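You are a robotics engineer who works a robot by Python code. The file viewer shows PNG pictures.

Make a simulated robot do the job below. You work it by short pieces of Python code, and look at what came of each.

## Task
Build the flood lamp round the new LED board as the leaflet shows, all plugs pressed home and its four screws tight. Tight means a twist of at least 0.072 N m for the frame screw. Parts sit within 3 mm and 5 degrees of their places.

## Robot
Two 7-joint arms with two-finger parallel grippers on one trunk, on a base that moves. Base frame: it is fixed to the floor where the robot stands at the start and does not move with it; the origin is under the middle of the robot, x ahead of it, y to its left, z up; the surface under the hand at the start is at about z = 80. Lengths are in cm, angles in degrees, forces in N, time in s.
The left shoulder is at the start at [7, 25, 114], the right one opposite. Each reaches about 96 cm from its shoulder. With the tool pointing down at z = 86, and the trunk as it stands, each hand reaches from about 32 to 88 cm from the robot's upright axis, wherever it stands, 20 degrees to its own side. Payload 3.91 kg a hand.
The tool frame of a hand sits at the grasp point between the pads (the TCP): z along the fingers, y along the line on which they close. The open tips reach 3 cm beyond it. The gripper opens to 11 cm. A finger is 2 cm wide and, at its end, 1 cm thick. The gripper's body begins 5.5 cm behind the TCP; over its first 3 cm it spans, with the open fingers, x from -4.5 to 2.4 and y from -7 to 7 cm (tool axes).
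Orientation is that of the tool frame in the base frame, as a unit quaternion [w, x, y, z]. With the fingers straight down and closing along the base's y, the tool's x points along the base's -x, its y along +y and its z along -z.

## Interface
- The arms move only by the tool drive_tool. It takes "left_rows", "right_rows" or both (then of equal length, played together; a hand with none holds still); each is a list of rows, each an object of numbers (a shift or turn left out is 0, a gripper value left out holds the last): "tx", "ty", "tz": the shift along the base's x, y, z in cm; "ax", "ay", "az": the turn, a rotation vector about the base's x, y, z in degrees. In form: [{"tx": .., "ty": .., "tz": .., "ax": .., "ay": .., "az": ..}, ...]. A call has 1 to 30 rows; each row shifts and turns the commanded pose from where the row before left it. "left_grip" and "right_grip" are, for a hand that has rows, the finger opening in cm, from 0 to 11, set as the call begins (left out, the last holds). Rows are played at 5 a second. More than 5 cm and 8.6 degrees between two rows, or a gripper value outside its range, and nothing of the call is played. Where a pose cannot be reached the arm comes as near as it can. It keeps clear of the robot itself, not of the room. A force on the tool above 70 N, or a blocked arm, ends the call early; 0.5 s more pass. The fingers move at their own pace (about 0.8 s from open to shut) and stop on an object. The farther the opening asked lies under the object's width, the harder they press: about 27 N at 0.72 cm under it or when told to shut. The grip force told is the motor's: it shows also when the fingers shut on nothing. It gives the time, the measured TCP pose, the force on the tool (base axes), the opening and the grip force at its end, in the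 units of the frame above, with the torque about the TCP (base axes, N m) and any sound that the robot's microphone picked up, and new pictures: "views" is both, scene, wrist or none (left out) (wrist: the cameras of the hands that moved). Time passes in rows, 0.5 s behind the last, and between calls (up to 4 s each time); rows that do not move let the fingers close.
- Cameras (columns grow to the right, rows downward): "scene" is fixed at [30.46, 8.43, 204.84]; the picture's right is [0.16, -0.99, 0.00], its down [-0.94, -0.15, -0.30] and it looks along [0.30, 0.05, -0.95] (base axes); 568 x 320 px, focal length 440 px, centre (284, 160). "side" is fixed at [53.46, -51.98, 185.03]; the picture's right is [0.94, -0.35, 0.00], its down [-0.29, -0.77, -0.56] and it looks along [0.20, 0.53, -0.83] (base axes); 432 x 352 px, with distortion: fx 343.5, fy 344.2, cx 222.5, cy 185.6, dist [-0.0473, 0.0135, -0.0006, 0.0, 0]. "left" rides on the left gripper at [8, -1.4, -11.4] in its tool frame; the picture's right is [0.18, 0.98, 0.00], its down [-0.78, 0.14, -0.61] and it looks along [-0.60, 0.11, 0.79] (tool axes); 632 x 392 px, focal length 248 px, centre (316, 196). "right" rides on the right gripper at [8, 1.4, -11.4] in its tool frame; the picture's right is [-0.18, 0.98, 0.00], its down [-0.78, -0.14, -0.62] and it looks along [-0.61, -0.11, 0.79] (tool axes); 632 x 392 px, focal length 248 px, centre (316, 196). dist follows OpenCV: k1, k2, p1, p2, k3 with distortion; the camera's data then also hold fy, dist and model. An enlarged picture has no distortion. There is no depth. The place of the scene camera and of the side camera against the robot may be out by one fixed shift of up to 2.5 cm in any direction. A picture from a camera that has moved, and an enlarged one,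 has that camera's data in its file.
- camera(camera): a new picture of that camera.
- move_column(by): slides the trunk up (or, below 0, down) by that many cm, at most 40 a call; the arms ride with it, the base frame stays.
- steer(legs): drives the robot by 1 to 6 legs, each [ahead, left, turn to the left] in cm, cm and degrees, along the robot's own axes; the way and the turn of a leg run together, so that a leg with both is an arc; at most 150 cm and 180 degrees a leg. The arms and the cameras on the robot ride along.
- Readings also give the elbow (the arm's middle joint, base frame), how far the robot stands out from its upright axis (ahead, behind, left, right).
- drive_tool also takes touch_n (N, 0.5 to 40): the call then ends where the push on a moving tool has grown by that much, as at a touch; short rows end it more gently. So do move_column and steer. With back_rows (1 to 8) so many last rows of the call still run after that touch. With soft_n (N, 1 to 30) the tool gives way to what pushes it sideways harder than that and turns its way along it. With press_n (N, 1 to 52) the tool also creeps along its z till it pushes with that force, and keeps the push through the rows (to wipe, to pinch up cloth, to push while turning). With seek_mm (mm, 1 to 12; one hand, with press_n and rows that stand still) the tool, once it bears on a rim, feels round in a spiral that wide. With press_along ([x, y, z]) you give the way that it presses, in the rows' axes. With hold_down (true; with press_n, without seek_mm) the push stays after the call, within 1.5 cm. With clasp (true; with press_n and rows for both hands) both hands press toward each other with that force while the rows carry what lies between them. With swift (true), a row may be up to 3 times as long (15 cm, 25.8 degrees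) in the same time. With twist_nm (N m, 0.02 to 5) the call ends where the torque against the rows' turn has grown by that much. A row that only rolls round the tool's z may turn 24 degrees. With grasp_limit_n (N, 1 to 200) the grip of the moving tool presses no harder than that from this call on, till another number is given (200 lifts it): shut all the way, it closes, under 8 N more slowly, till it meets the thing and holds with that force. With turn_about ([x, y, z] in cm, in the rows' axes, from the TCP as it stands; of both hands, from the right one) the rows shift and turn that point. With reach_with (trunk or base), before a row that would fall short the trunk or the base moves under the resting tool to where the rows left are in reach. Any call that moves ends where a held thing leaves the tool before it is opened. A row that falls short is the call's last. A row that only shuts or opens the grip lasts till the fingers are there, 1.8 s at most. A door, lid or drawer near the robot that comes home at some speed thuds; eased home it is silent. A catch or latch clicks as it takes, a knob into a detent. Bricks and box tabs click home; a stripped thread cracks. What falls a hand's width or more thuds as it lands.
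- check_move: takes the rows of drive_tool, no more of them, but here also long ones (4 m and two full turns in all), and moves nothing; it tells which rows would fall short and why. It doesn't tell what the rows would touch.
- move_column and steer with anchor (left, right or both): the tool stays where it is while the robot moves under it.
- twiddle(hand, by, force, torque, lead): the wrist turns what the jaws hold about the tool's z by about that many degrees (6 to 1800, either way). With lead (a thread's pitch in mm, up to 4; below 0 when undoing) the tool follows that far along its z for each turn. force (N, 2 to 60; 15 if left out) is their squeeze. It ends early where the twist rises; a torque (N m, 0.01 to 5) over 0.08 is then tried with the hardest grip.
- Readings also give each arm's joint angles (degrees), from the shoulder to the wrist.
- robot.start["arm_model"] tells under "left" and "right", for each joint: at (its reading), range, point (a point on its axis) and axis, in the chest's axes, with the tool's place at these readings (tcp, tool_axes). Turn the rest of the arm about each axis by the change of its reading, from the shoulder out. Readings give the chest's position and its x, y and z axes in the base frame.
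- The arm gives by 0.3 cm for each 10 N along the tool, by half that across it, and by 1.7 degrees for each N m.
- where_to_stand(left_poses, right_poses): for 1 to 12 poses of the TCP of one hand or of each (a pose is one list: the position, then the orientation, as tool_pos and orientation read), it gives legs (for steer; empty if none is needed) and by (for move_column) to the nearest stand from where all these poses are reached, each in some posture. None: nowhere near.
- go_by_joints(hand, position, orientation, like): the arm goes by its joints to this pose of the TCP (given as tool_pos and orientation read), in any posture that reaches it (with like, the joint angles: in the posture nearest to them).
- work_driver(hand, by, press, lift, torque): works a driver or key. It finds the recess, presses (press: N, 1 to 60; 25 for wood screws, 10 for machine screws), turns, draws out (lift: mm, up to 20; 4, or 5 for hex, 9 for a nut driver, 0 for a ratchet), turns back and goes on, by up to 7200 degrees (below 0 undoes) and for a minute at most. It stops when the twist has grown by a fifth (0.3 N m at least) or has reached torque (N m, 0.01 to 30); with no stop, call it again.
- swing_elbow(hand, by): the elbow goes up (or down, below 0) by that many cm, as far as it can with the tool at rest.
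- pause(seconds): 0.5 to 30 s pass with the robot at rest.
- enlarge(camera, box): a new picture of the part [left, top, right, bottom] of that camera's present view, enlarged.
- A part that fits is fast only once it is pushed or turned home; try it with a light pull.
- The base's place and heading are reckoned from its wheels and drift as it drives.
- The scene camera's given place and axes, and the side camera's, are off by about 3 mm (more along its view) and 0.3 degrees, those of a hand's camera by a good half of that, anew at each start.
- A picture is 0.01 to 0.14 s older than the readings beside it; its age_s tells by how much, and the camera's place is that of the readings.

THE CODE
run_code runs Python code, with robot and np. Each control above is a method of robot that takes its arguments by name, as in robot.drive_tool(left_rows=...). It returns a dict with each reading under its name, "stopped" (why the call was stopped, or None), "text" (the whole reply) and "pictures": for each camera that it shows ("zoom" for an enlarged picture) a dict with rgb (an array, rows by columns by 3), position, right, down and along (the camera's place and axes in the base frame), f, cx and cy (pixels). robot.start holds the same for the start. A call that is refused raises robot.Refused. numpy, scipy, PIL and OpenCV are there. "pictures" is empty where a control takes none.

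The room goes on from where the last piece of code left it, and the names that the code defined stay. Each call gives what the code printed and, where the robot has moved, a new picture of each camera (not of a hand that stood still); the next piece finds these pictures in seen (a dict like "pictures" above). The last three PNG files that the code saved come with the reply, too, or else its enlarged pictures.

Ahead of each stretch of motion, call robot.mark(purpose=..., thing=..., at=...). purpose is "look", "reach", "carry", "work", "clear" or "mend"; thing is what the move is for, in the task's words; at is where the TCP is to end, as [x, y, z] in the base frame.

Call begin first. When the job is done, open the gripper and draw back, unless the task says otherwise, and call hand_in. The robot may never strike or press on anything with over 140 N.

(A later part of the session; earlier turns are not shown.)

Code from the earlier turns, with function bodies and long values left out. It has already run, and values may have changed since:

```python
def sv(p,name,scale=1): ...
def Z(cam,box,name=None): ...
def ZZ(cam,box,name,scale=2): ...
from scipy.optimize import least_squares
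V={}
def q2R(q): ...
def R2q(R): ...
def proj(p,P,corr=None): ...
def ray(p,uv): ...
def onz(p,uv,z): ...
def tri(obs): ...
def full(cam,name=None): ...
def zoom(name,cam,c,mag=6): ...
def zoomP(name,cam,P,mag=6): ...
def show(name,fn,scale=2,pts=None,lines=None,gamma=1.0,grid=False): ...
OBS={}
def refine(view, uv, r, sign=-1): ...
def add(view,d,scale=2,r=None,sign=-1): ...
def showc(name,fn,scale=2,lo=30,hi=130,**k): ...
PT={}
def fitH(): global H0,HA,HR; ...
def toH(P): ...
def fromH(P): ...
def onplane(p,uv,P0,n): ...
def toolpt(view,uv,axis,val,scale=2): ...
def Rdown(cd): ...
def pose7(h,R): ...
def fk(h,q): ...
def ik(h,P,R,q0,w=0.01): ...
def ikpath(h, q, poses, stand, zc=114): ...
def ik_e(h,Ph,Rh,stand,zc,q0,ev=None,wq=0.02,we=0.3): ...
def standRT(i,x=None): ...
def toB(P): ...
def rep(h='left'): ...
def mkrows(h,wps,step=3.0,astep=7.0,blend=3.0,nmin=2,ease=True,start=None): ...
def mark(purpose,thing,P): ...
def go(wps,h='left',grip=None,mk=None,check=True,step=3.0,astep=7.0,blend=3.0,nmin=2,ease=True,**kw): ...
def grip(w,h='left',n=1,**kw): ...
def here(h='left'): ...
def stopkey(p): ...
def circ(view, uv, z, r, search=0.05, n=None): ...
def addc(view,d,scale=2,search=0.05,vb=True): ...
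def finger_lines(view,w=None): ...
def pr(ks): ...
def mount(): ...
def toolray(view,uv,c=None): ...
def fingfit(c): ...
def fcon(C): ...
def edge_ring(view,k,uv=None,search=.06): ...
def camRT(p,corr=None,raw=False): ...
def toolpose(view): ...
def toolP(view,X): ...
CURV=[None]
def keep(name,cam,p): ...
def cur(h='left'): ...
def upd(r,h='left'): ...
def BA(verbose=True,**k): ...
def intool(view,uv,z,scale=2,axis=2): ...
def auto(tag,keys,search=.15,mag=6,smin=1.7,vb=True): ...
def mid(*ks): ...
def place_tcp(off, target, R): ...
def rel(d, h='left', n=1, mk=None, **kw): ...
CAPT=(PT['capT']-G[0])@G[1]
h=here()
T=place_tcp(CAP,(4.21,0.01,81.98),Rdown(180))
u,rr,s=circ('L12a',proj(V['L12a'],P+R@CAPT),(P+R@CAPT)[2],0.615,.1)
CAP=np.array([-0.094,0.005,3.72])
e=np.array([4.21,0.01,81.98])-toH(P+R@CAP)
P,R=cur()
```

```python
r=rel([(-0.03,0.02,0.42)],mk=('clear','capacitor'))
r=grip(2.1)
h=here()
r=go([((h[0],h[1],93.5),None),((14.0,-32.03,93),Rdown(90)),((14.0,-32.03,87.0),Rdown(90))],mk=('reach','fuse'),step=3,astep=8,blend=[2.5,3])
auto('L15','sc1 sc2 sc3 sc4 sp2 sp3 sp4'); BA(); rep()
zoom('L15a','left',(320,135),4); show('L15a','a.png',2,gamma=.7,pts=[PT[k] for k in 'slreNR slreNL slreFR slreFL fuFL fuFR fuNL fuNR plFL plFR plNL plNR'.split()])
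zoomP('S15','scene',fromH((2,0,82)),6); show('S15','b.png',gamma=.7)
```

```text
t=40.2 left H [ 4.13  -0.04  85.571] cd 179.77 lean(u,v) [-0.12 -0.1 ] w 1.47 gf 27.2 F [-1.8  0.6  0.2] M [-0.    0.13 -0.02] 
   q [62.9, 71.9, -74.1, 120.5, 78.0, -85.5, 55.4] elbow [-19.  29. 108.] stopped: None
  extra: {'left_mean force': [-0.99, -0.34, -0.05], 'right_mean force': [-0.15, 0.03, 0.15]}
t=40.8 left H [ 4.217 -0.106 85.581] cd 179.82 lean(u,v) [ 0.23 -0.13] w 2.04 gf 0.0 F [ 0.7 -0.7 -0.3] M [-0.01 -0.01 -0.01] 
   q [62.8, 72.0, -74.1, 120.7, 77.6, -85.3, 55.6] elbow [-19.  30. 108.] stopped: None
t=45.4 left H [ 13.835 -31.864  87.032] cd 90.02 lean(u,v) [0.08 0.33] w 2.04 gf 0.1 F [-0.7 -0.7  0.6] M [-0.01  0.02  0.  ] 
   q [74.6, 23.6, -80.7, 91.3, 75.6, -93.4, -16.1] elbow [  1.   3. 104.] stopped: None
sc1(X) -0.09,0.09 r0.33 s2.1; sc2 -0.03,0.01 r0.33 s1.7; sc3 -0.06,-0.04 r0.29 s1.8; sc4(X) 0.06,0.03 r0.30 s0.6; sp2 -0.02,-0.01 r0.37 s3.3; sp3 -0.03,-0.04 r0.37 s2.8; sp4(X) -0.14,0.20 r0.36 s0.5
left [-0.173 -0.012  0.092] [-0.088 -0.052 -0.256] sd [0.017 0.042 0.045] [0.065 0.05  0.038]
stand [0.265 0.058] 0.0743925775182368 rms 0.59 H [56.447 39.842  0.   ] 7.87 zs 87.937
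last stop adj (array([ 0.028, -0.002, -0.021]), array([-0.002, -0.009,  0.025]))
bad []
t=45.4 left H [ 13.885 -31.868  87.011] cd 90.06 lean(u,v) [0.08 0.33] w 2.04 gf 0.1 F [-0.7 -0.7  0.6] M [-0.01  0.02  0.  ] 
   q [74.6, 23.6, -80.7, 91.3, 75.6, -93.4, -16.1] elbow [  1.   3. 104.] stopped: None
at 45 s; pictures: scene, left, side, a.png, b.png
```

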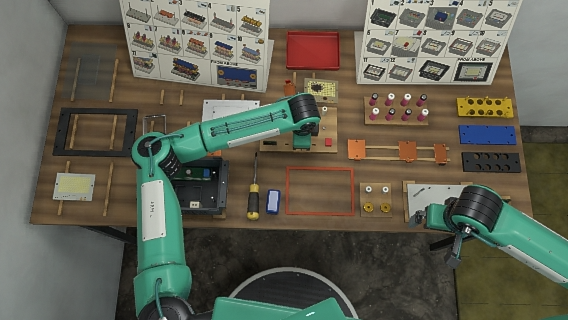

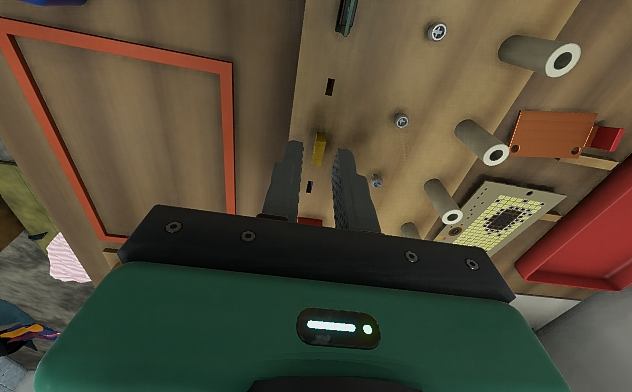

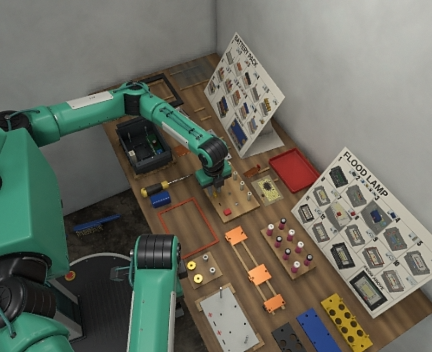

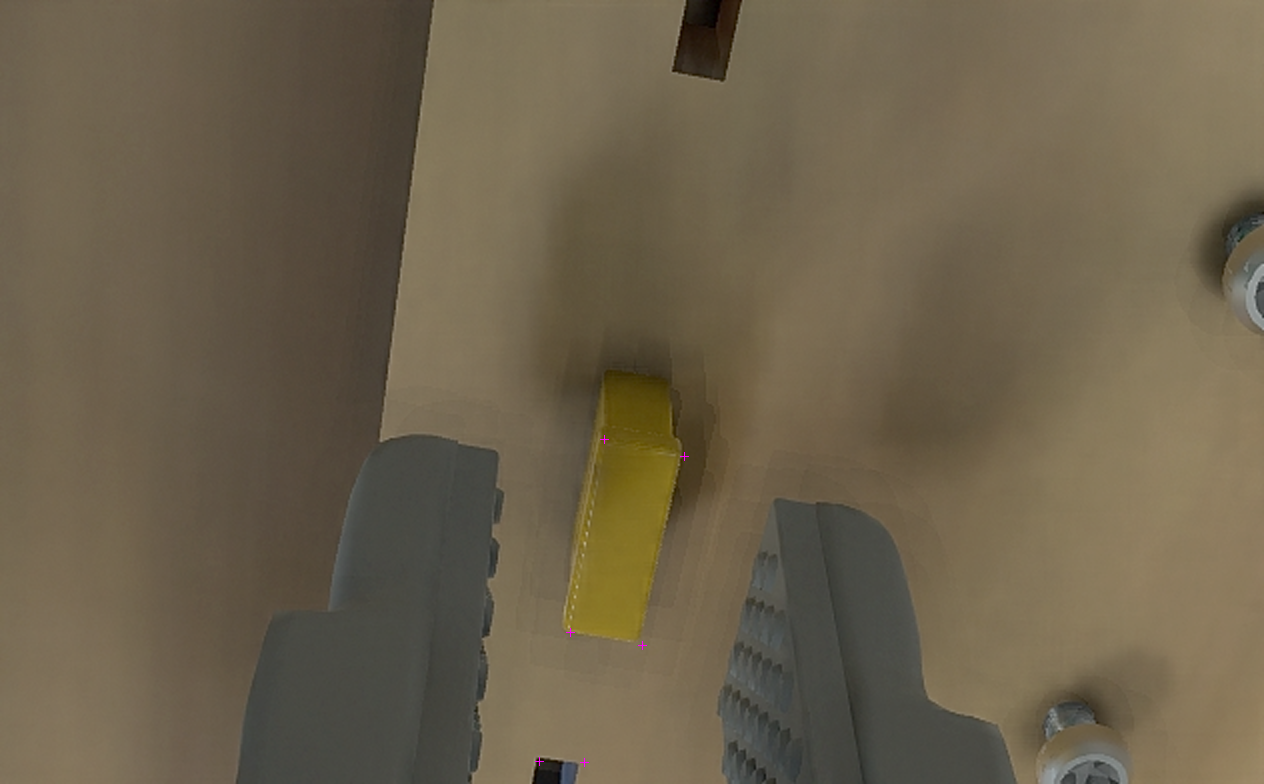

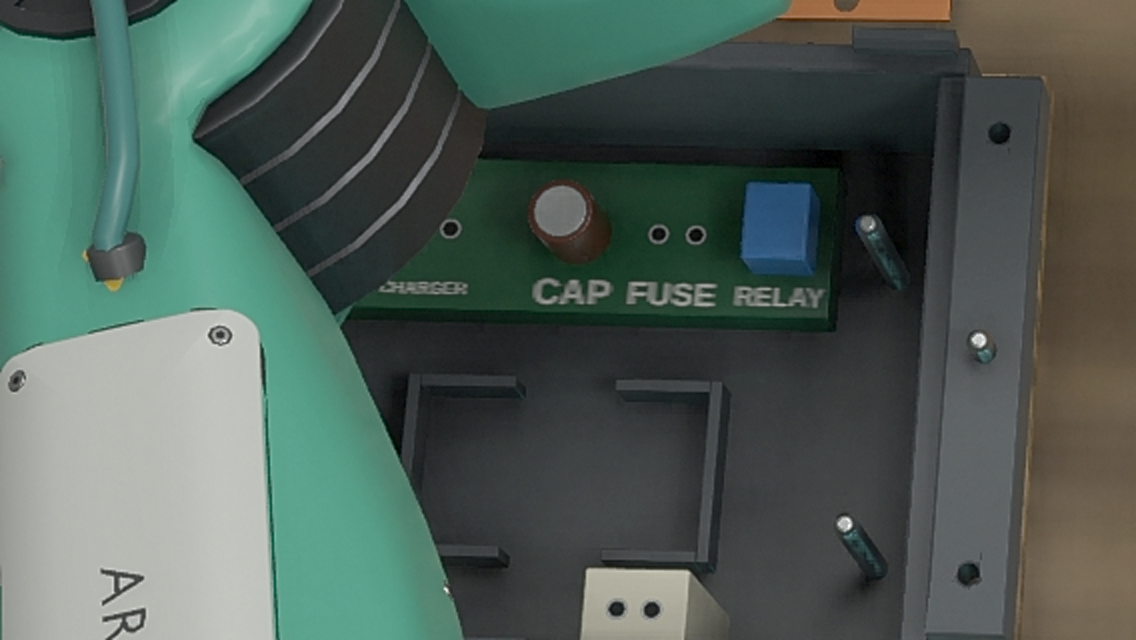

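```python
def loc(sig=(0.08,0.0015),vb=True):
    key=stopkey(V[CURV[0]]); vs=[v for v,p in V.items() if p['cam']=='left' and stopkey(p)==key]
    ob=[(k,v,OBS[k][v]) for k in OBS if k in PT for v in OBS[k] if v in vs]
    def f(a):
        for v in vs: V[v]['adj']=a
        return np.concatenate([(proj(V[v],PT[k])-uv)/1.0 for k,v,uv in ob]+[a[:3]/sig[0],a[3:]/sig[1]])
    s=least_squares(f,np.zeros(6),loss='soft_l1',f_scale=2,x_scale=[.1,.1,.1,.002,.002,.002]); r=f(s.x)
    if vb: print('loc n',len(ob),'adj',s.x[:3],np.degrees(s.x[3:]).round(2),'rms %.2f'%np.sqrt(np.mean(r[:-6]**2)) if ob else '')
def onzH(view,uv,z,scale=2): return toH(onz(V[view],np.array(uv,float)/scale,z))
pr('fuFL fuFR fuNL fuNR kNL slreNL slreFL ch1 cap1 fu1 fu2 re1 so1')
X=np.array([onzH('L15a',uv,83.1) for uv in [(600,437),(683,453),(563,631),(638,642)]]); print(X,X.mean(0))
c=X.mean(0)
r=go([((c[0],-32.02,85.0),None)],mk=('reach','fuse'),step=1.0,grip=1.7)
r=grip(0)
auto('L16','sc1 sc2 sp1 sp2 sp3'); loc(); rep()
zoom('L16a','left',(322,150),6); show('L16a','a.png',2,gamma=.7)
```

```text
fuFL 14.34,-31.06,83.09; fuFR 14.35,-32.93,83.07; fuNL 13.66,-31.06,83.02; fuNR 13.70,-32.94,83.02; kNL 11.81,-20.00,81.46; slreNL 13.78,-35.38,81.52; slreFL 14.25,-35.36,81.45; ch1 4.20,4.11,82.03; cap1 4.21,0.31,82.02; fu1 4.21,-1.94,82.02; fu2 4.21,-2.85,82.01; re1 4.18,-4.60,82.09; so1 -5.80,-2.60,85.91
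[[ 13.611 -31.012  83.1  ]
 [ 14.317 -31.027  83.1  ]
 [ 13.626 -32.895  83.1  ]
 [ 14.301 -32.884  83.1  ]] [ 13.964 -31.955  83.1  ]
t=46.7 left H [ 13.92  -32.185  84.901] cd 90.00 lean(u,v) [ 0.05 -0.12] w 1.65 gf 0.0 F [-0.8 -0.7  0.4] M [-0.03  0.02  0.  ] 
   q [73.0, 23.3, -81.3, 90.4, 74.2, -91.6, -16.6] elbow [  1.   3. 104.] stopped: None
  extra: {'left_mean force': [-0.28, -0.15, 0.04], 'right_mean force': [0.02, 0.16, 0.36]}
t=47.3 left H [ 13.899 -32.182  84.911] cd 90.00 lean(u,v) [-0.01 -0.04] w 0.57 gf 27.1 F [0.  0.  0.1] M [-0.02  0.01 -0.03] 
   q [73.0, 23.3, -81.3, 90.3, 74.2, -91.7, -16.6] elbow [  1.   3. 104.] stopped: None
sc1 -0.11,0.01 r0.32 s2.0; sc2(X) -0.12,-0.07 r0.32 s1.6; sp1 -0.14,-0.04 r0.37 s3.2; sp2 -0.14,-0.04 r0.37 s3.4; sp3 -0.15,0.01 r0.36 s2.8
loc n 4 adj [0.075 0.009 0.047] [-0.01 -0.03  0.21] rms 2.41
t=47.3 left H [ 14.01  -32.179  84.959] cd 90.21 lean(u,v) [ 0.02 -0.05] w 0.57 gf 27.1 F [0.  0.  0.1] M [-0.02  0.01 -0.03] 
   q [73.0, 23.3, -81.3, 90.3, 74.2, -91.7, -16.6] elbow [  1.   3. 104.] stopped: None
at 47 s; pictures: scene, left, side, a.png
```

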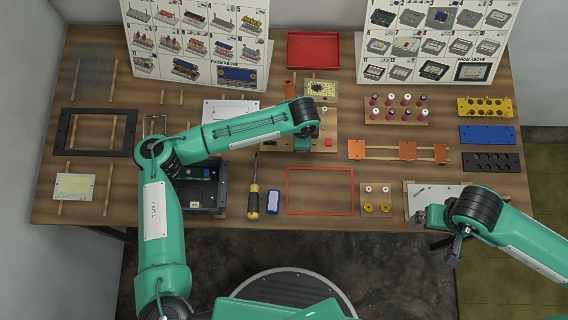

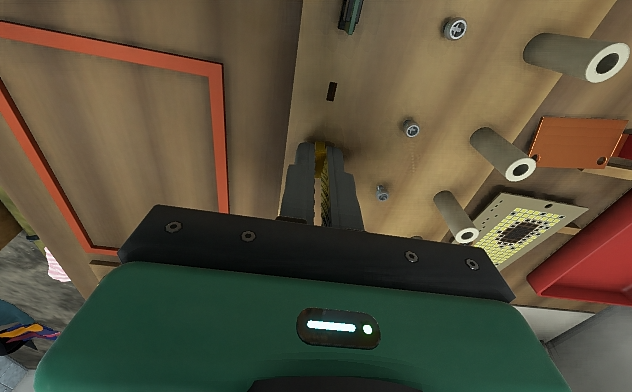

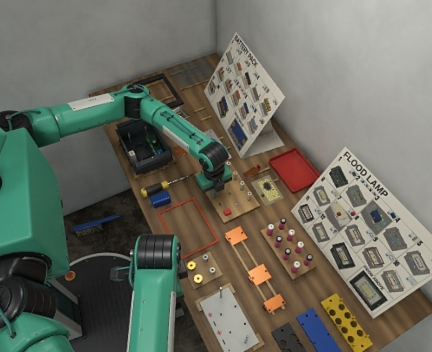

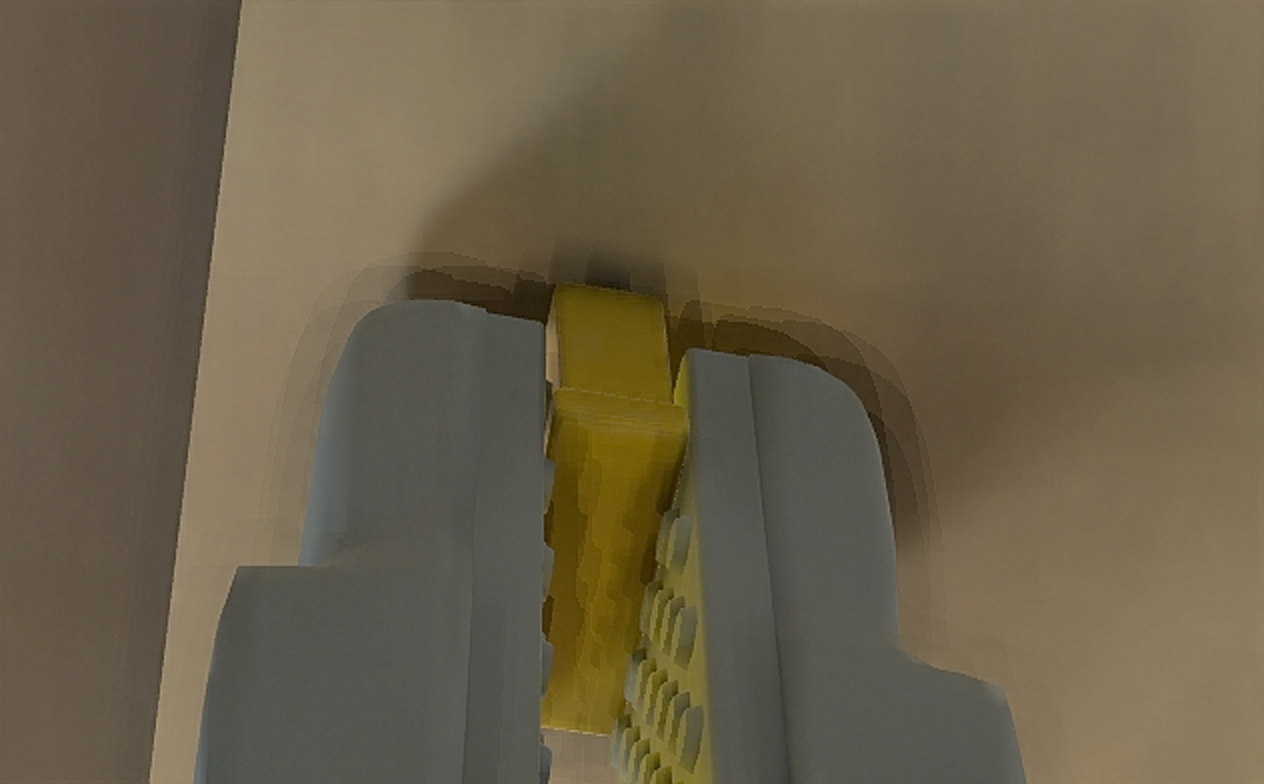

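```python
BA(); rep()
zt=cur()[0][2]-83.08
a=intool('L16a',(620,424),zt); b=intool('L16a',(590,733),zt); print(zt,a,b,(a+b)/2,a[0]-b[0])
print(intool('L16a',(611,289),cur()[0][2]-81.5))
FU=np.array([(a[0]+b[0])/2,0,cur()[0][2]-81.46]); print(FU)
h=here(); T=place_tcp(FU,(4.21,-2.395,82.02),Rdown(90)); print(T)
r=go([((h[0],h[1],94.5),None),((T[0],T[1],94.5),Rdown(90)),(T+[0,0,2.9],Rdown(90))],mk=('carry','fuse'),step=3,blend=[4,3])
auto('L17','fu1 fu2 ch1 ch2 sFR sFL sNR sNL pR pL tFR tFL tNR tNL so1 so2',vb=True); loc(); rep()
zoom('L17a','left',(322,150),6); P,R=cur(); print('fuse',toH(P+R@FU))
show('L17a','a.png',2,gamma=.7)
```

```text
left [-0.168 -0.025  0.081] [-0.078 -0.056 -0.252] sd [0.016 0.04  0.044] [0.06  0.049 0.037]
stand [0.265 0.058] 0.08251362131724495 rms 0.59 H [56.426 39.84   0.   ] 7.87 zs 87.937
last stop adj (array([0.059, 0.029, 0.032]), array([-0.008, -0.038,  0.017]))
bad []
t=47.3 left H [ 13.998 -32.162  84.946] cd 90.03 lean(u,v) [ 0.03 -0.05] w 0.57 gf 27.1 F [0.  0.  0.1] M [-0.02  0.01 -0.03] 
   q [73.0, 23.3, -81.3, 90.3, 74.2, -91.7, -16.6] elbow [  1.   3. 104.] stopped: None
1.8657010206491833 [ 1.106 -0.018  1.866] [-0.728  0.18   1.866] [0.189 0.081 1.866] 1.8338652038949403
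[ 1.069 -0.039  3.446]
[0.189 0.    3.486]
[ 4.21  -2.584 85.506]
t=51.7 left H [ 4.224 -2.437 88.695] cd 90.02 lean(u,v) [-0.   -0.07] w 0.57 gf 26.5 F [0.5 0.  0.1] M [ 0.02 -0.01 -0.04] 
   q [69.9, 69.7, -76.5, 122.1, 81.2, -88.8, -30.5] elbow [-17.  29. 109.] stopped: None
fu1 -0.04,-0.02 r0.18 s3.0; fu2 -0.05,-0.02 r0.18 s1.8; ch1 -0.02,0.01 r0.19 s2.8; ch2 -0.03,-0.01 r0.18 s3.5; sFR(X) 0.03,-0.15 r0.23 s0.3; sNR(X) -0.03,-0.13 r0.25 s0.2; pR(X) -0.05,-0.01 r0.18 s0.8; tFR(X) 0.09,-0.17 r0.11 s0.4; tNR(X) -0.12,-0.07 r0.15 s1.5; so1 -0.10,-0.01 r0.19 s3.2; so2 -0.11,-0.01 r0.19 s3.0
loc n 6 adj [ 0.035 -0.013 -0.077] [0.01 0.   0.13] rms 0.37
t=51.7 left H [ 4.275 -2.449 88.616] cd 90.16 lean(u,v) [-0.   -0.06] w 0.57 gf 26.5 F [0.5 0.  0.1] M [ 0.02 -0.01 -0.04] 
   q [69.9, 69.7, -76.5, 122.1, 81.2, -88.8, -30.5] elbow [-17.  29. 109.] stopped: None
fuse [ 4.274 -2.263 85.13 ]
at 52 s; pictures: scene, left, side, a.png
```

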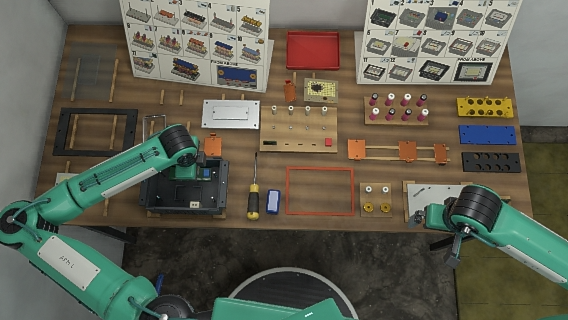

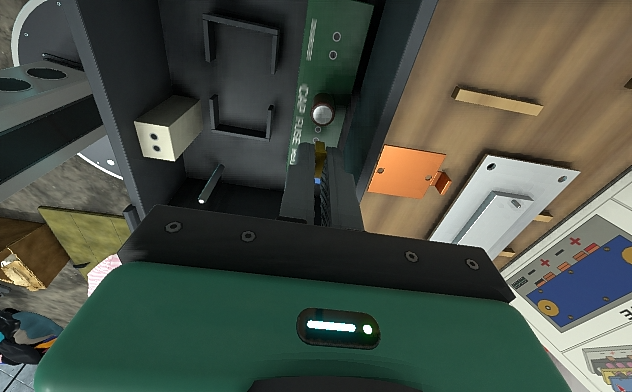

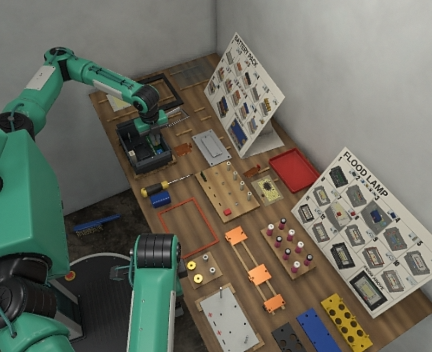

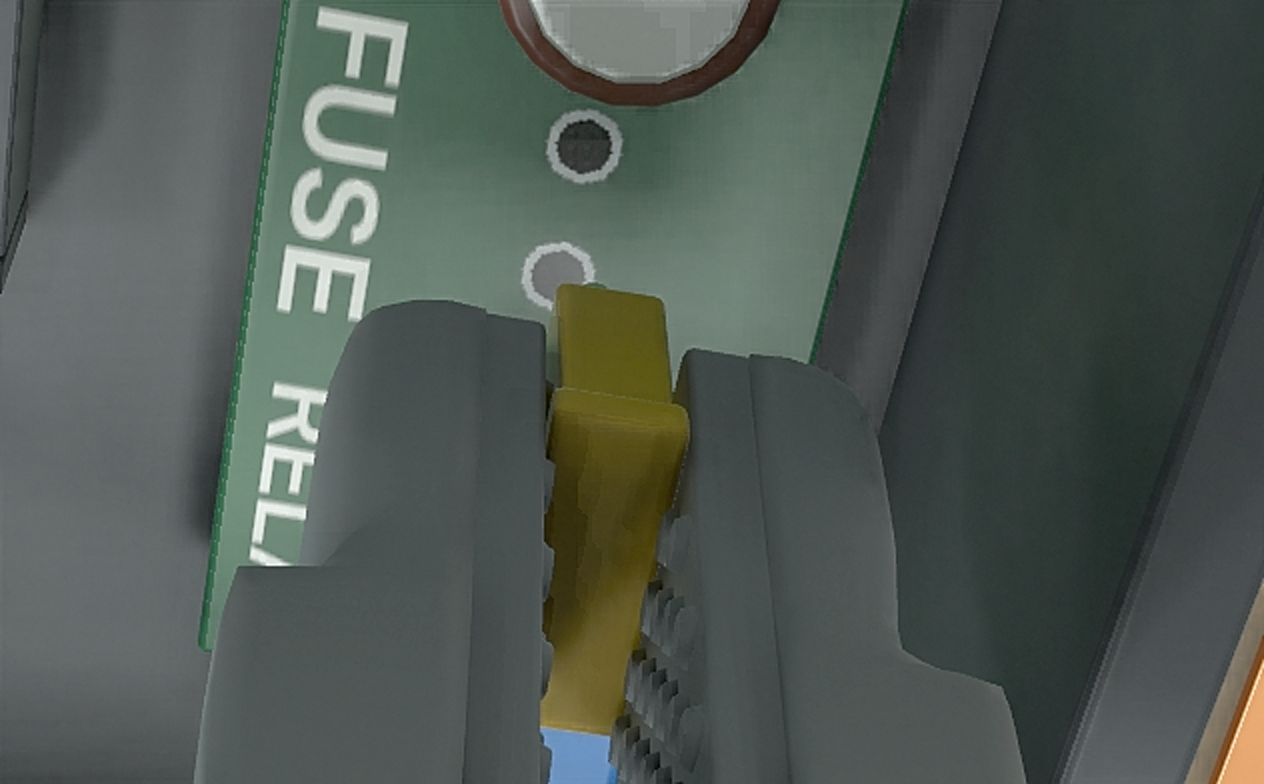

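```python
print('pin',intool('L17a',(594,284),0.74,axis=0))
e=np.array([4.21,-2.395,82.02])-toH(P+R@FU); print(e)
r=rel([(e[0]*.7,e[1]*.7,e[2]+1.15)],n=[4],mk=('carry','fuse'))
auto('L18','ch1 ch2 so1 so2',vb=True); loc(); rep(); P,R=cur(); print('fuse',toH(P+R@FU))
zoom('L18a','left',(322,150),6); show('L18a','a.png',1.5,gamma=.7)
```

```text
pin [ 0.74  -0.064  4.174]
[-0.064 -0.132 -3.11 ]
t=52.9 left H [ 4.215 -2.616 86.692] cd 90.03 lean(u,v) [ 0.01 -0.12] w 0.56 gf 27.3 F [-1.   0.1 -0.3] M [ 0.02 -0.03 -0.02] 
   q [67.9, 69.3, -77.4, 121.5, 79.1, -86.8, -30.6] elbow [-17.  29. 108.] stopped: None
ch1 -0.02,-0.15 r0.19 s2.4; ch2 -0.03,-0.17 r0.18 s3.2; so1 -0.09,-0.16 r0.18 s3.1; so2 -0.10,-0.16 r0.18 s3.1
loc n 4 adj [ 0.016  0.132 -0.056] [0.05 0.03 0.16] rms 0.42
t=52.9 left H [ 4.265 -2.472 86.627] cd 90.19 lean(u,v) [-0.01 -0.06] w 0.56 gf 27.3 F [-1.   0.1 -0.3] M [ 0.02 -0.03 -0.02] 
   q [67.9, 69.3, -77.4, 121.5, 79.1, -86.8, -30.6] elbow [-17.  29. 108.] stopped: None
fuse [ 4.264 -2.286 83.142]
at 53 s; pictures: scene, left, side, a.png
```

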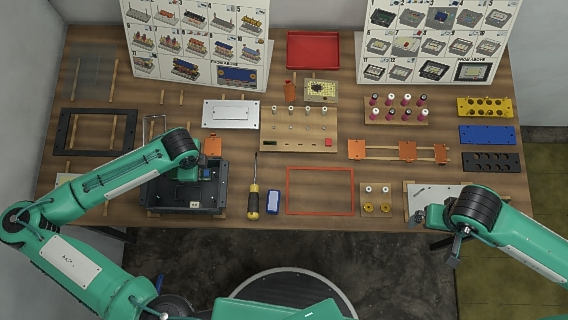

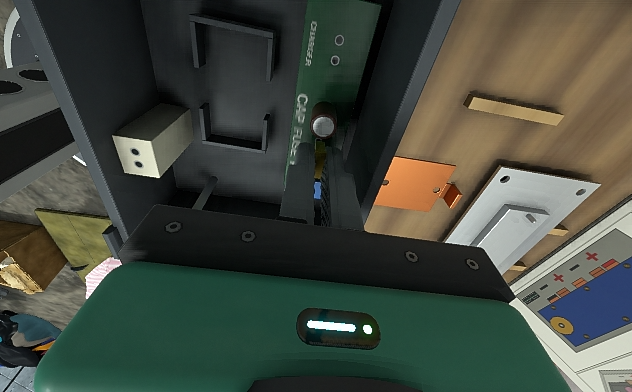

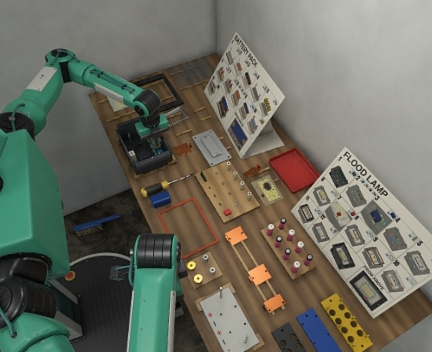

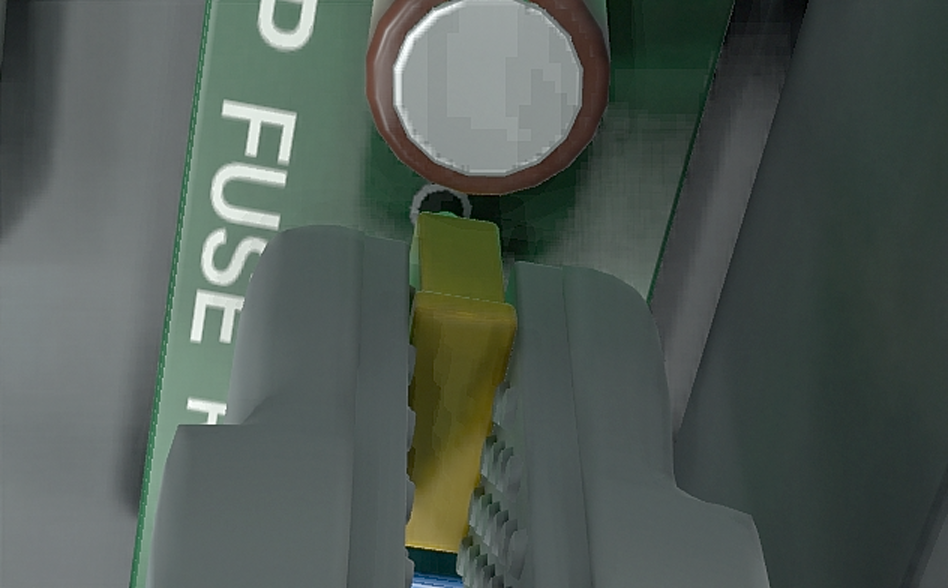

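```python
FU=np.array([0.189,-0.05,3.486])
r=rel([(-0.005,-0.1,-0.15),(0,0,-0.8)],n=[1,6],mk=('work','fuse'),touch_n=4)
auto('L19','ch1 ch2 so1 so2',vb=False); loc(); P,R=cur(); print('fuse',toH(P+R@FU))
zoom('L19a','left',(322,150),6); show('L19a','a.png',1.5,gamma=.7)
```

```text
extra: {'stopped in row 6 (left hand)': "the force on the tool changed by as much as was asked; the commanded pose now lies on the row's line, as far along as the tool got"}
t=54.6 left H [ 4.251 -2.668 86.077] cd 90.04 lean(u,v) [ 0.03 -0.17] w 0.56 gf 26.6 F [-0.2 -0.1 -0.2] M [ 0.01 -0.02 -0.02] 
   q [67.4, 69.1, -77.7, 121.3, 78.5, -86.4, -30.5] elbow [-17.  28. 108.] stopped: stopped in row 6 (left hand): the force on the tool changed by as much as was asked; the commanded pose now lies on the row's line, as far along as the tool got
loc n 4 adj [-0.02   0.087  0.012] [0.02 0.02 0.04] rms 0.32
fuse [ 4.194 -2.392 82.598]
at 55 s; pictures: scene, left, side, a.png
```

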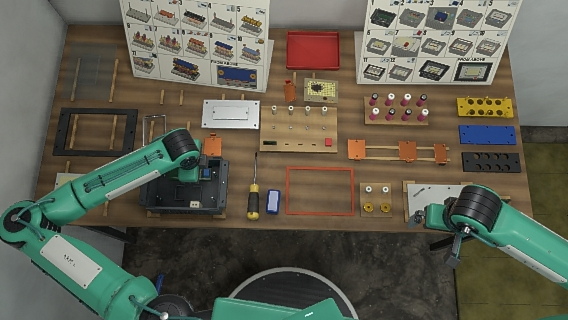

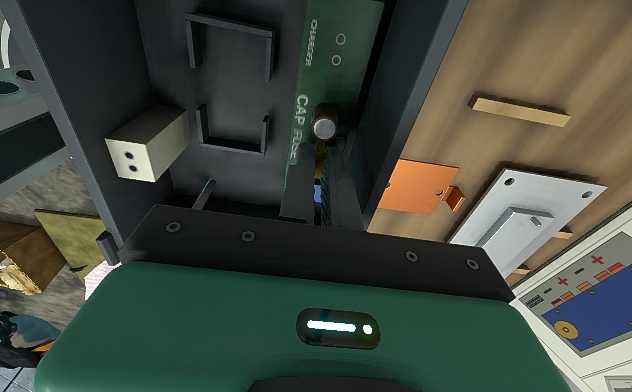

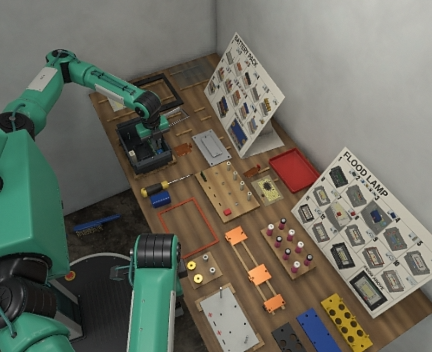

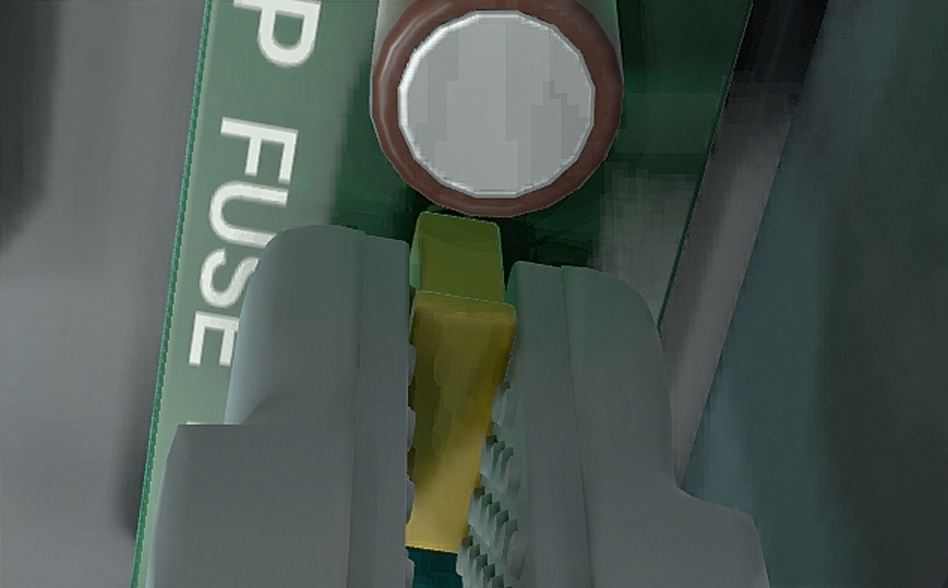

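```python
r=rel([(0,0,-1.03)],n=[7],mk=('work','fuse'),touch_n=16)
auto('L20','ch1 ch2 so1 so2',vb=False); loc(); P,R=cur(); print('fuse',toH(P+R@FU))
zoom('L20a','left',(322,150),6); show('L20a','a.png',1.5,gamma=.7)
```

```text
extra: {'heard': 'snap'}
t=56.2 left H [ 4.258 -2.689 85.415] cd 90.06 lean(u,v) [ 0.37 -0.1 ] w 0.56 gf 27.4 F [2.6 1.5 9. ] M [ 0.   -0.06 -0.02] 
   q [66.6, 69.0, -77.9, 121.2, 77.5, -85.6, -30.4] elbow [-17.  28. 108.] stopped: None
loc n 4 adj [-0.07   0.092  0.059] [0.02 0.05 0.06] rms 0.37
fuse [ 4.169 -2.398 81.983]
at 56 s; pictures: scene, left, side, a.png
```

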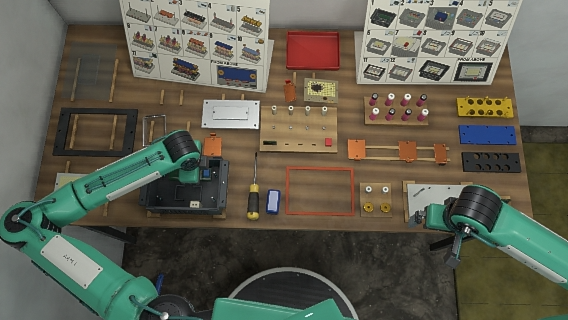

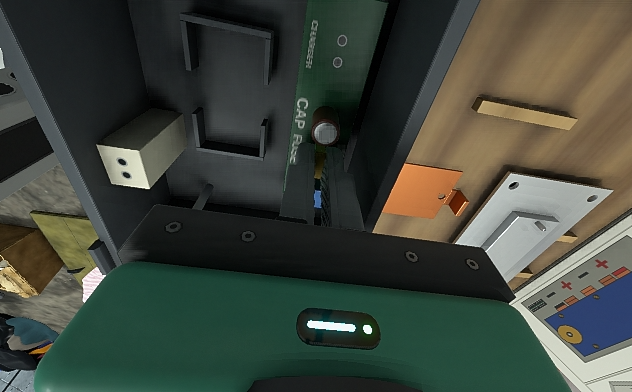

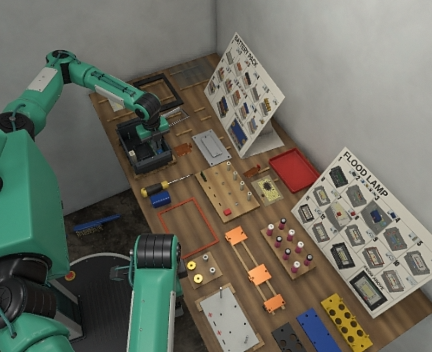

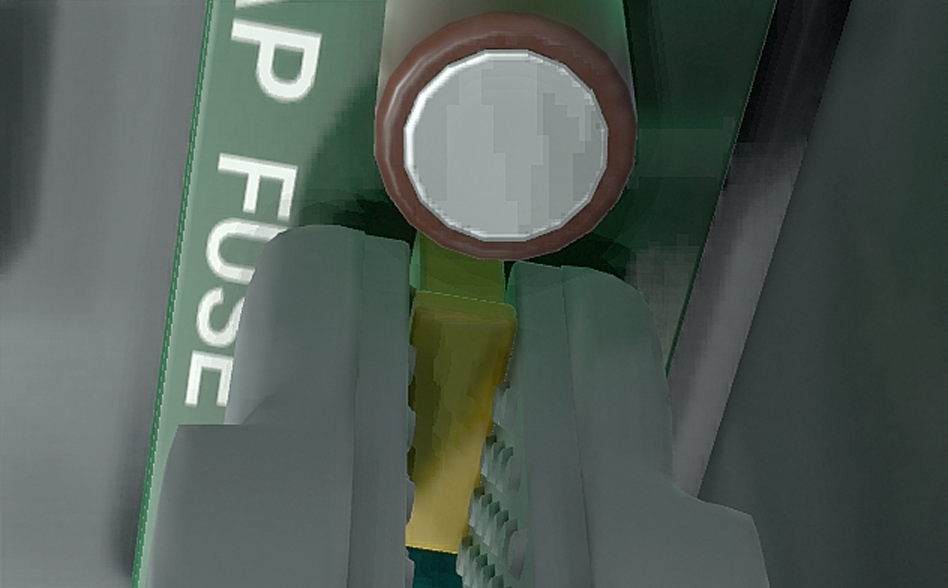

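```python
r=rel([(0.03,0,0.42)],mk=('clear','fuse'))
r=grip(1.15)
h=here()
r=go([((h[0],h[1],93.5),None),((14.02,-23.0,93),Rdown(90)),((14.02,-23.0,87.8),Rdown(90))],mk=('reach','charger module'),step=3,blend=[2.5,3])
auto('L21','sc1 sc2 sp1 sp2 hpNR hpFR'); loc(); rep()
zoom('L21a','left',(322,140),4); show('L21a','a.png',2,gamma=.6,pts=[PT[k] for k in 'chTL chTR'.split()])
pr('chTL chTR')
```

```text
t=56.7 left H [ 4.26  -2.732 85.419] cd 90.06 lean(u,v) [ 0.08 -0.02] w 0.56 gf 26.9 F [-1.2  2.1  3.4] M [ 0.06 -0.01  0.  ] 
   q [66.7, 68.8, -77.9, 121.1, 77.7, -85.9, -30.4] elbow [-16.  28. 108.] stopped: None
  extra: {'left_mean force': [-0.31, 1.05, 0.91], 'right_mean force': [-0.13, 0.31, -0.13]}
t=57.2 left H [ 4.204 -2.871 85.392] cd 90.05 lean(u,v) [0.02 0.  ] w 1.18 gf 0.0 F [-0.1  0.1  0.4] M [0.   0.03 0.01] 
   q [66.7, 68.7, -77.9, 121.1, 77.6, -85.8, -30.3] elbow [-16.  28. 108.] stopped: None
t=60.8 left H [ 13.968 -23.029  87.689] cd 90.04 lean(u,v) [0.09 0.05] w 1.18 gf 0.0 F [-0.   0.4 -1. ] M [ 0.01 -0.01 -0.01] 
   q [74.2, 35.6, -78.5, 99.0, 77.4, -93.9, -20.6] elbow [ -1.  11. 105.] stopped: None
sc1 -0.04,-0.09 r0.29 s2.2; sc2(X) 0.18,0.14 r0.37 s0.5; sp1 -0.01,-0.05 r0.37 s2.9; sp2(X) -0.05,0.20 r0.42 s0.6; hpNR -0.02,-0.07 r0.38 s3.7; hpFR -0.02,-0.03 r0.37 s2.8
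loc n 4 adj [ 0.039  0.063 -0.039] [ 0.02 -0.02 -0.1 ] rms 1.21
t=60.8 left H [ 14.005 -22.971  87.647] cd 89.94 lean(u,v) [0.1  0.07] w 1.18 gf 0.0 F [-0.   0.4 -1. ] M [ 0.01 -0.01 -0.01] 
   q [74.2, 35.6, -78.5, 99.0, 77.4, -93.9, -20.6] elbow [ -1.  11. 105.] stopped: None
chTL 14.01,-21.00,83.82; chTR 14.03,-24.98,83.85
at 61 s; pictures: scene, left, side, a.png
```

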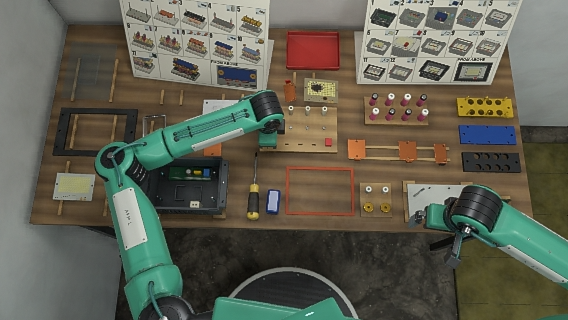

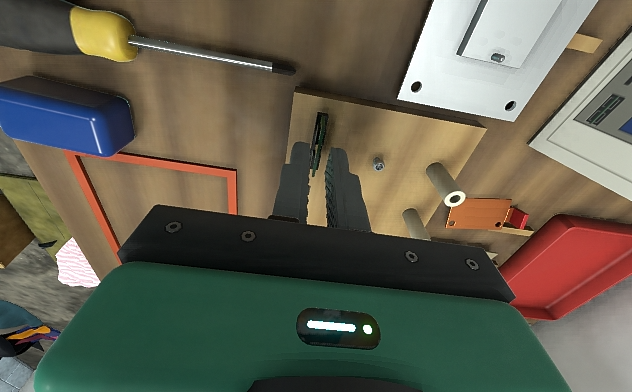

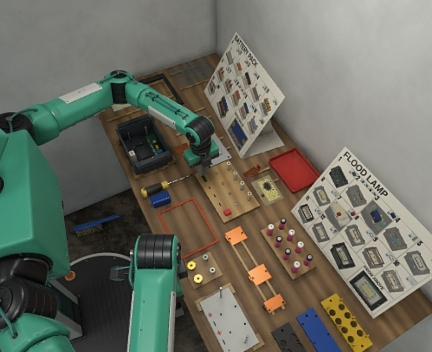

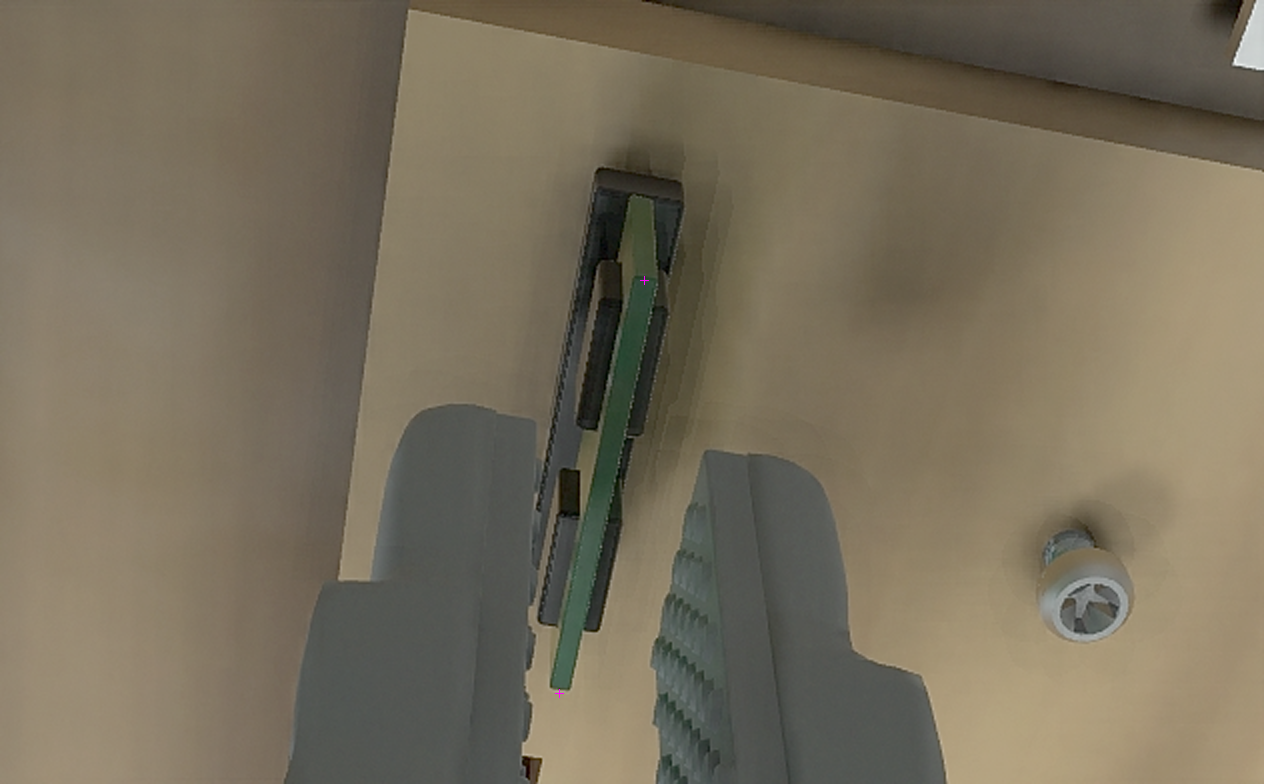

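```python
zoom('L21bat','left',(80,115),3.5); zoom('L21dh','left',(80,45),3.5); zoom('L21dt','left',(250,65),5)
X=np.array([onzH('L21a',uv,83.84) for uv in [(646,279),(560,690)]]); print(X); c=X.mean(0)
r=go([((c[0],c[1],85.25),None)],mk=('reach','charger module'),step=1.0,grip=1.7)
r=grip(0)
auto('L22','sc1 sp1 hpNR hpFR'); loc(); rep()
zoom('L22a','left',(322,145),5); show('L22a','a.png',2,gamma=.6)
```

```text
[[ 14.026 -20.981  83.84 ]
 [ 14.029 -24.945  83.84 ]]
t=62.1 left H [ 13.968 -22.985  85.503] cd 90.07 lean(u,v) [-0.04  0.13] w 1.7 gf 0.0 F [-0.2 -0.4  0.6] M [ 0.01  0.03 -0.02] 
   q [72.4, 35.4, -79.3, 98.2, 75.7, -92.2, -21.1] elbow [ -2.  11. 104.] stopped: None
  extra: {'left_mean force': [0.57, 0.06, 0.33], 'right_mean force': [0.18, 0.07, -0.26]}
t=62.6 left H [ 13.82  -22.991  85.277] cd 90.03 lean(u,v) [-0.1   0.01] w 0.53 gf 27.3 F [-0.4  0.4  1.2] M [-0.   -0.01 -0.04] 
   q [72.3, 35.5, -79.4, 98.1, 75.7, -92.2, -21.1] elbow [ -2.  11. 104.] stopped: None
sc1(X) -0.21,-0.04 r0.29 s1.1; sp1(X) -0.04,0.06 r0.41 s0.9; hpNR -0.27,-0.09 r0.37 s3.3; hpFR(X) 0.05,-0.17 r0.34 s0.5
loc n 1 adj [0.211 0.123 0.052] [ 0.03 -0.05  0.02] rms 0.17
t=62.6 left H [ 14.059 -22.892  85.327] cd 90.05 lean(u,v) [-0.05  0.03] w 0.53 gf 27.3 F [-0.4  0.4  1.2] M [-0.   -0.01 -0.04] 
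   q [72.3, 35.5, -79.4, 98.1, 75.7, -92.2, -21.1] elbow [ -2.  11. 104.] stopped: None
at 63 s; pictures: scene, left, side, a.png
```

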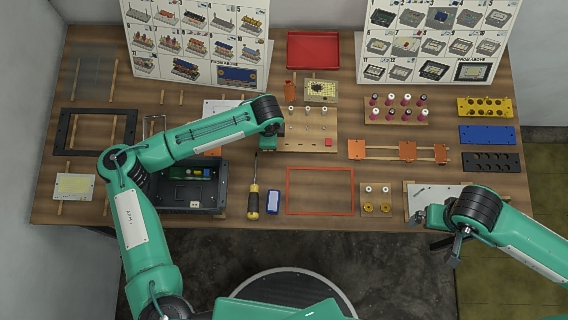

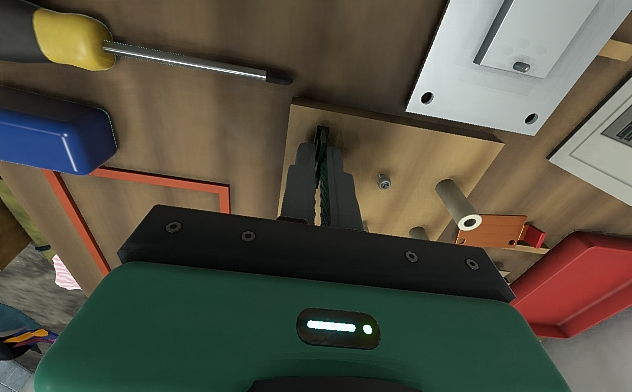

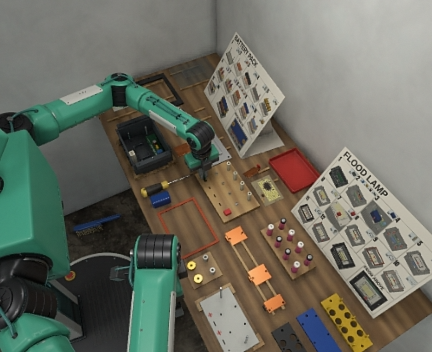

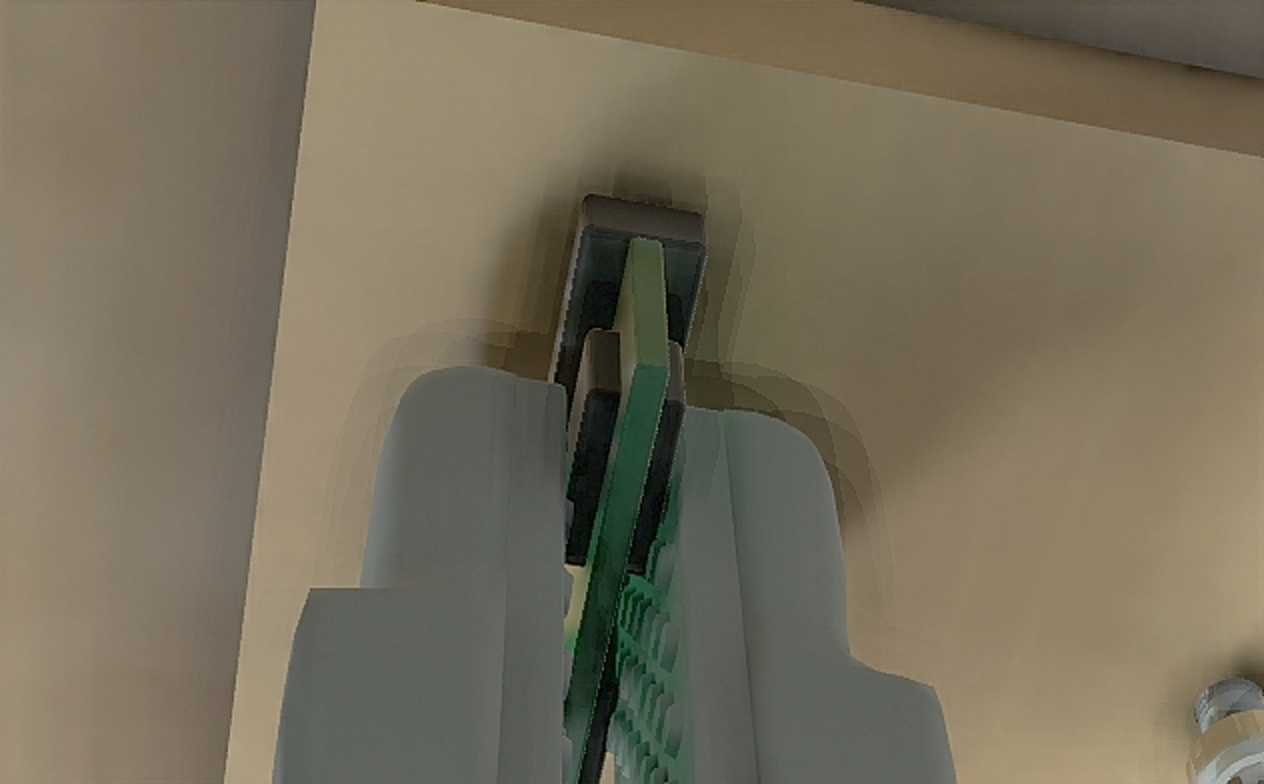

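```python
auto('L22x','sc1 sp1 hpNR hpFR',search=.12); loc(sig=(.12,.0015)); rep()
z=cur()[0][2]; a=intool('L22a',(652,367),z-83.84); b=intool('L22a',(646,201),z-81.48); print(a,b)
CH=np.array([a[0]-1.985,b[1],z-81.46]); print(CH)
h=here(); T=place_tcp(CH,(4.205,3.61,82.02),Rdown(90)); print(T)
r=go([((h[0],h[1],94.8),None),((T[0],T[1],94.8),Rdown(90)),(T+[0,0,1.5],Rdown(90))],mk=('carry','charger module'),step=3,blend=[4,3])
auto('L23','ch1 ch2 sFR sFL sNR sNL pR pL tFR tFL tNR tNL so1 so2',search=.25); loc(sig=(.12,.0015)); rep()
zoom('L23a','left',(322,145),5); P,R=cur(); print('charger',toH(P+R@CH))
show('L23a','a.png',2,gamma=.6)
```

```text
sc1(X) 0.03,0.02 r0.32 s1.3; sp1 -0.03,0.07 r0.36 s2.9; hpNR -0.00,-0.00 r0.37 s3.3; hpFR -0.05,0.05 r0.37 s2.6
loc n 4 adj [0.179 0.158 0.137] [ 0.03 -0.05 -0.18] rms 0.63
t=62.6 left H [ 14.005 -22.86   85.413] cd 89.86 lean(u,v) [-0.05  0.03] w 0.53 gf 27.3 F [-0.4  0.4  1.2] M [-0.   -0.01 -0.04] 
   q [72.3, 35.5, -79.4, 98.1, 75.7, -92.2, -21.1] elbow [ -2.  11. 104.] stopped: None
[ 1.919 -0.009  1.573] [1.931 0.003 3.933]
[-0.066  0.003  3.953]
[ 4.202  3.676 85.973]
t=66.5 left H [ 4.206  3.687 87.493] cd 90.06 lean(u,v) [-0.06  0.14] w 0.53 gf 26.9 F [0.4 0.2 0.4] M [-0.01  0.01 -0.03] 
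   q [65.1, 77.1, -73.8, 120.0, 81.1, -85.7, -39.8] elbow [-21.  31. 110.] stopped: None
ch1(X) 0.09,-0.26 r0.17 s1.2; ch2(X) 0.11,0.18 r0.18 s1.2; sFL 0.05,-0.11 r0.26 s1.7; pL 0.01,-0.15 r0.16 s1.7; tFR(X) 0.05,0.00 r0.12 s0.5; tFL 0.00,-0.13 r0.14 s1.8; tNR(X) 0.17,-0.27 r0.14 s0.5; tNL -0.01,-0.13 r0.13 s1.9; so1(X) 0.26,-0.15 r0.15 s0.8; so2(X) 0.10,0.01 r0.17 s1.1
loc n 4 adj [-0.059  0.13  -0.057] [-0.08 -0.1  -0.02] rms 2.15
t=66.5 left H [ 4.18   3.804 87.452] cd 90.04 lean(u,v) [0.03 0.04] w 0.53 gf 26.9 F [0.4 0.2 0.4] M [-0.01  0.01 -0.03] 
   q [65.1, 77.1, -73.8, 120.0, 81.1, -85.7, -39.8] elbow [-21.  31. 110.] stopped: None
charger [ 4.185  3.741 83.499]
at 66 s; pictures: scene, left, side, a.png
```

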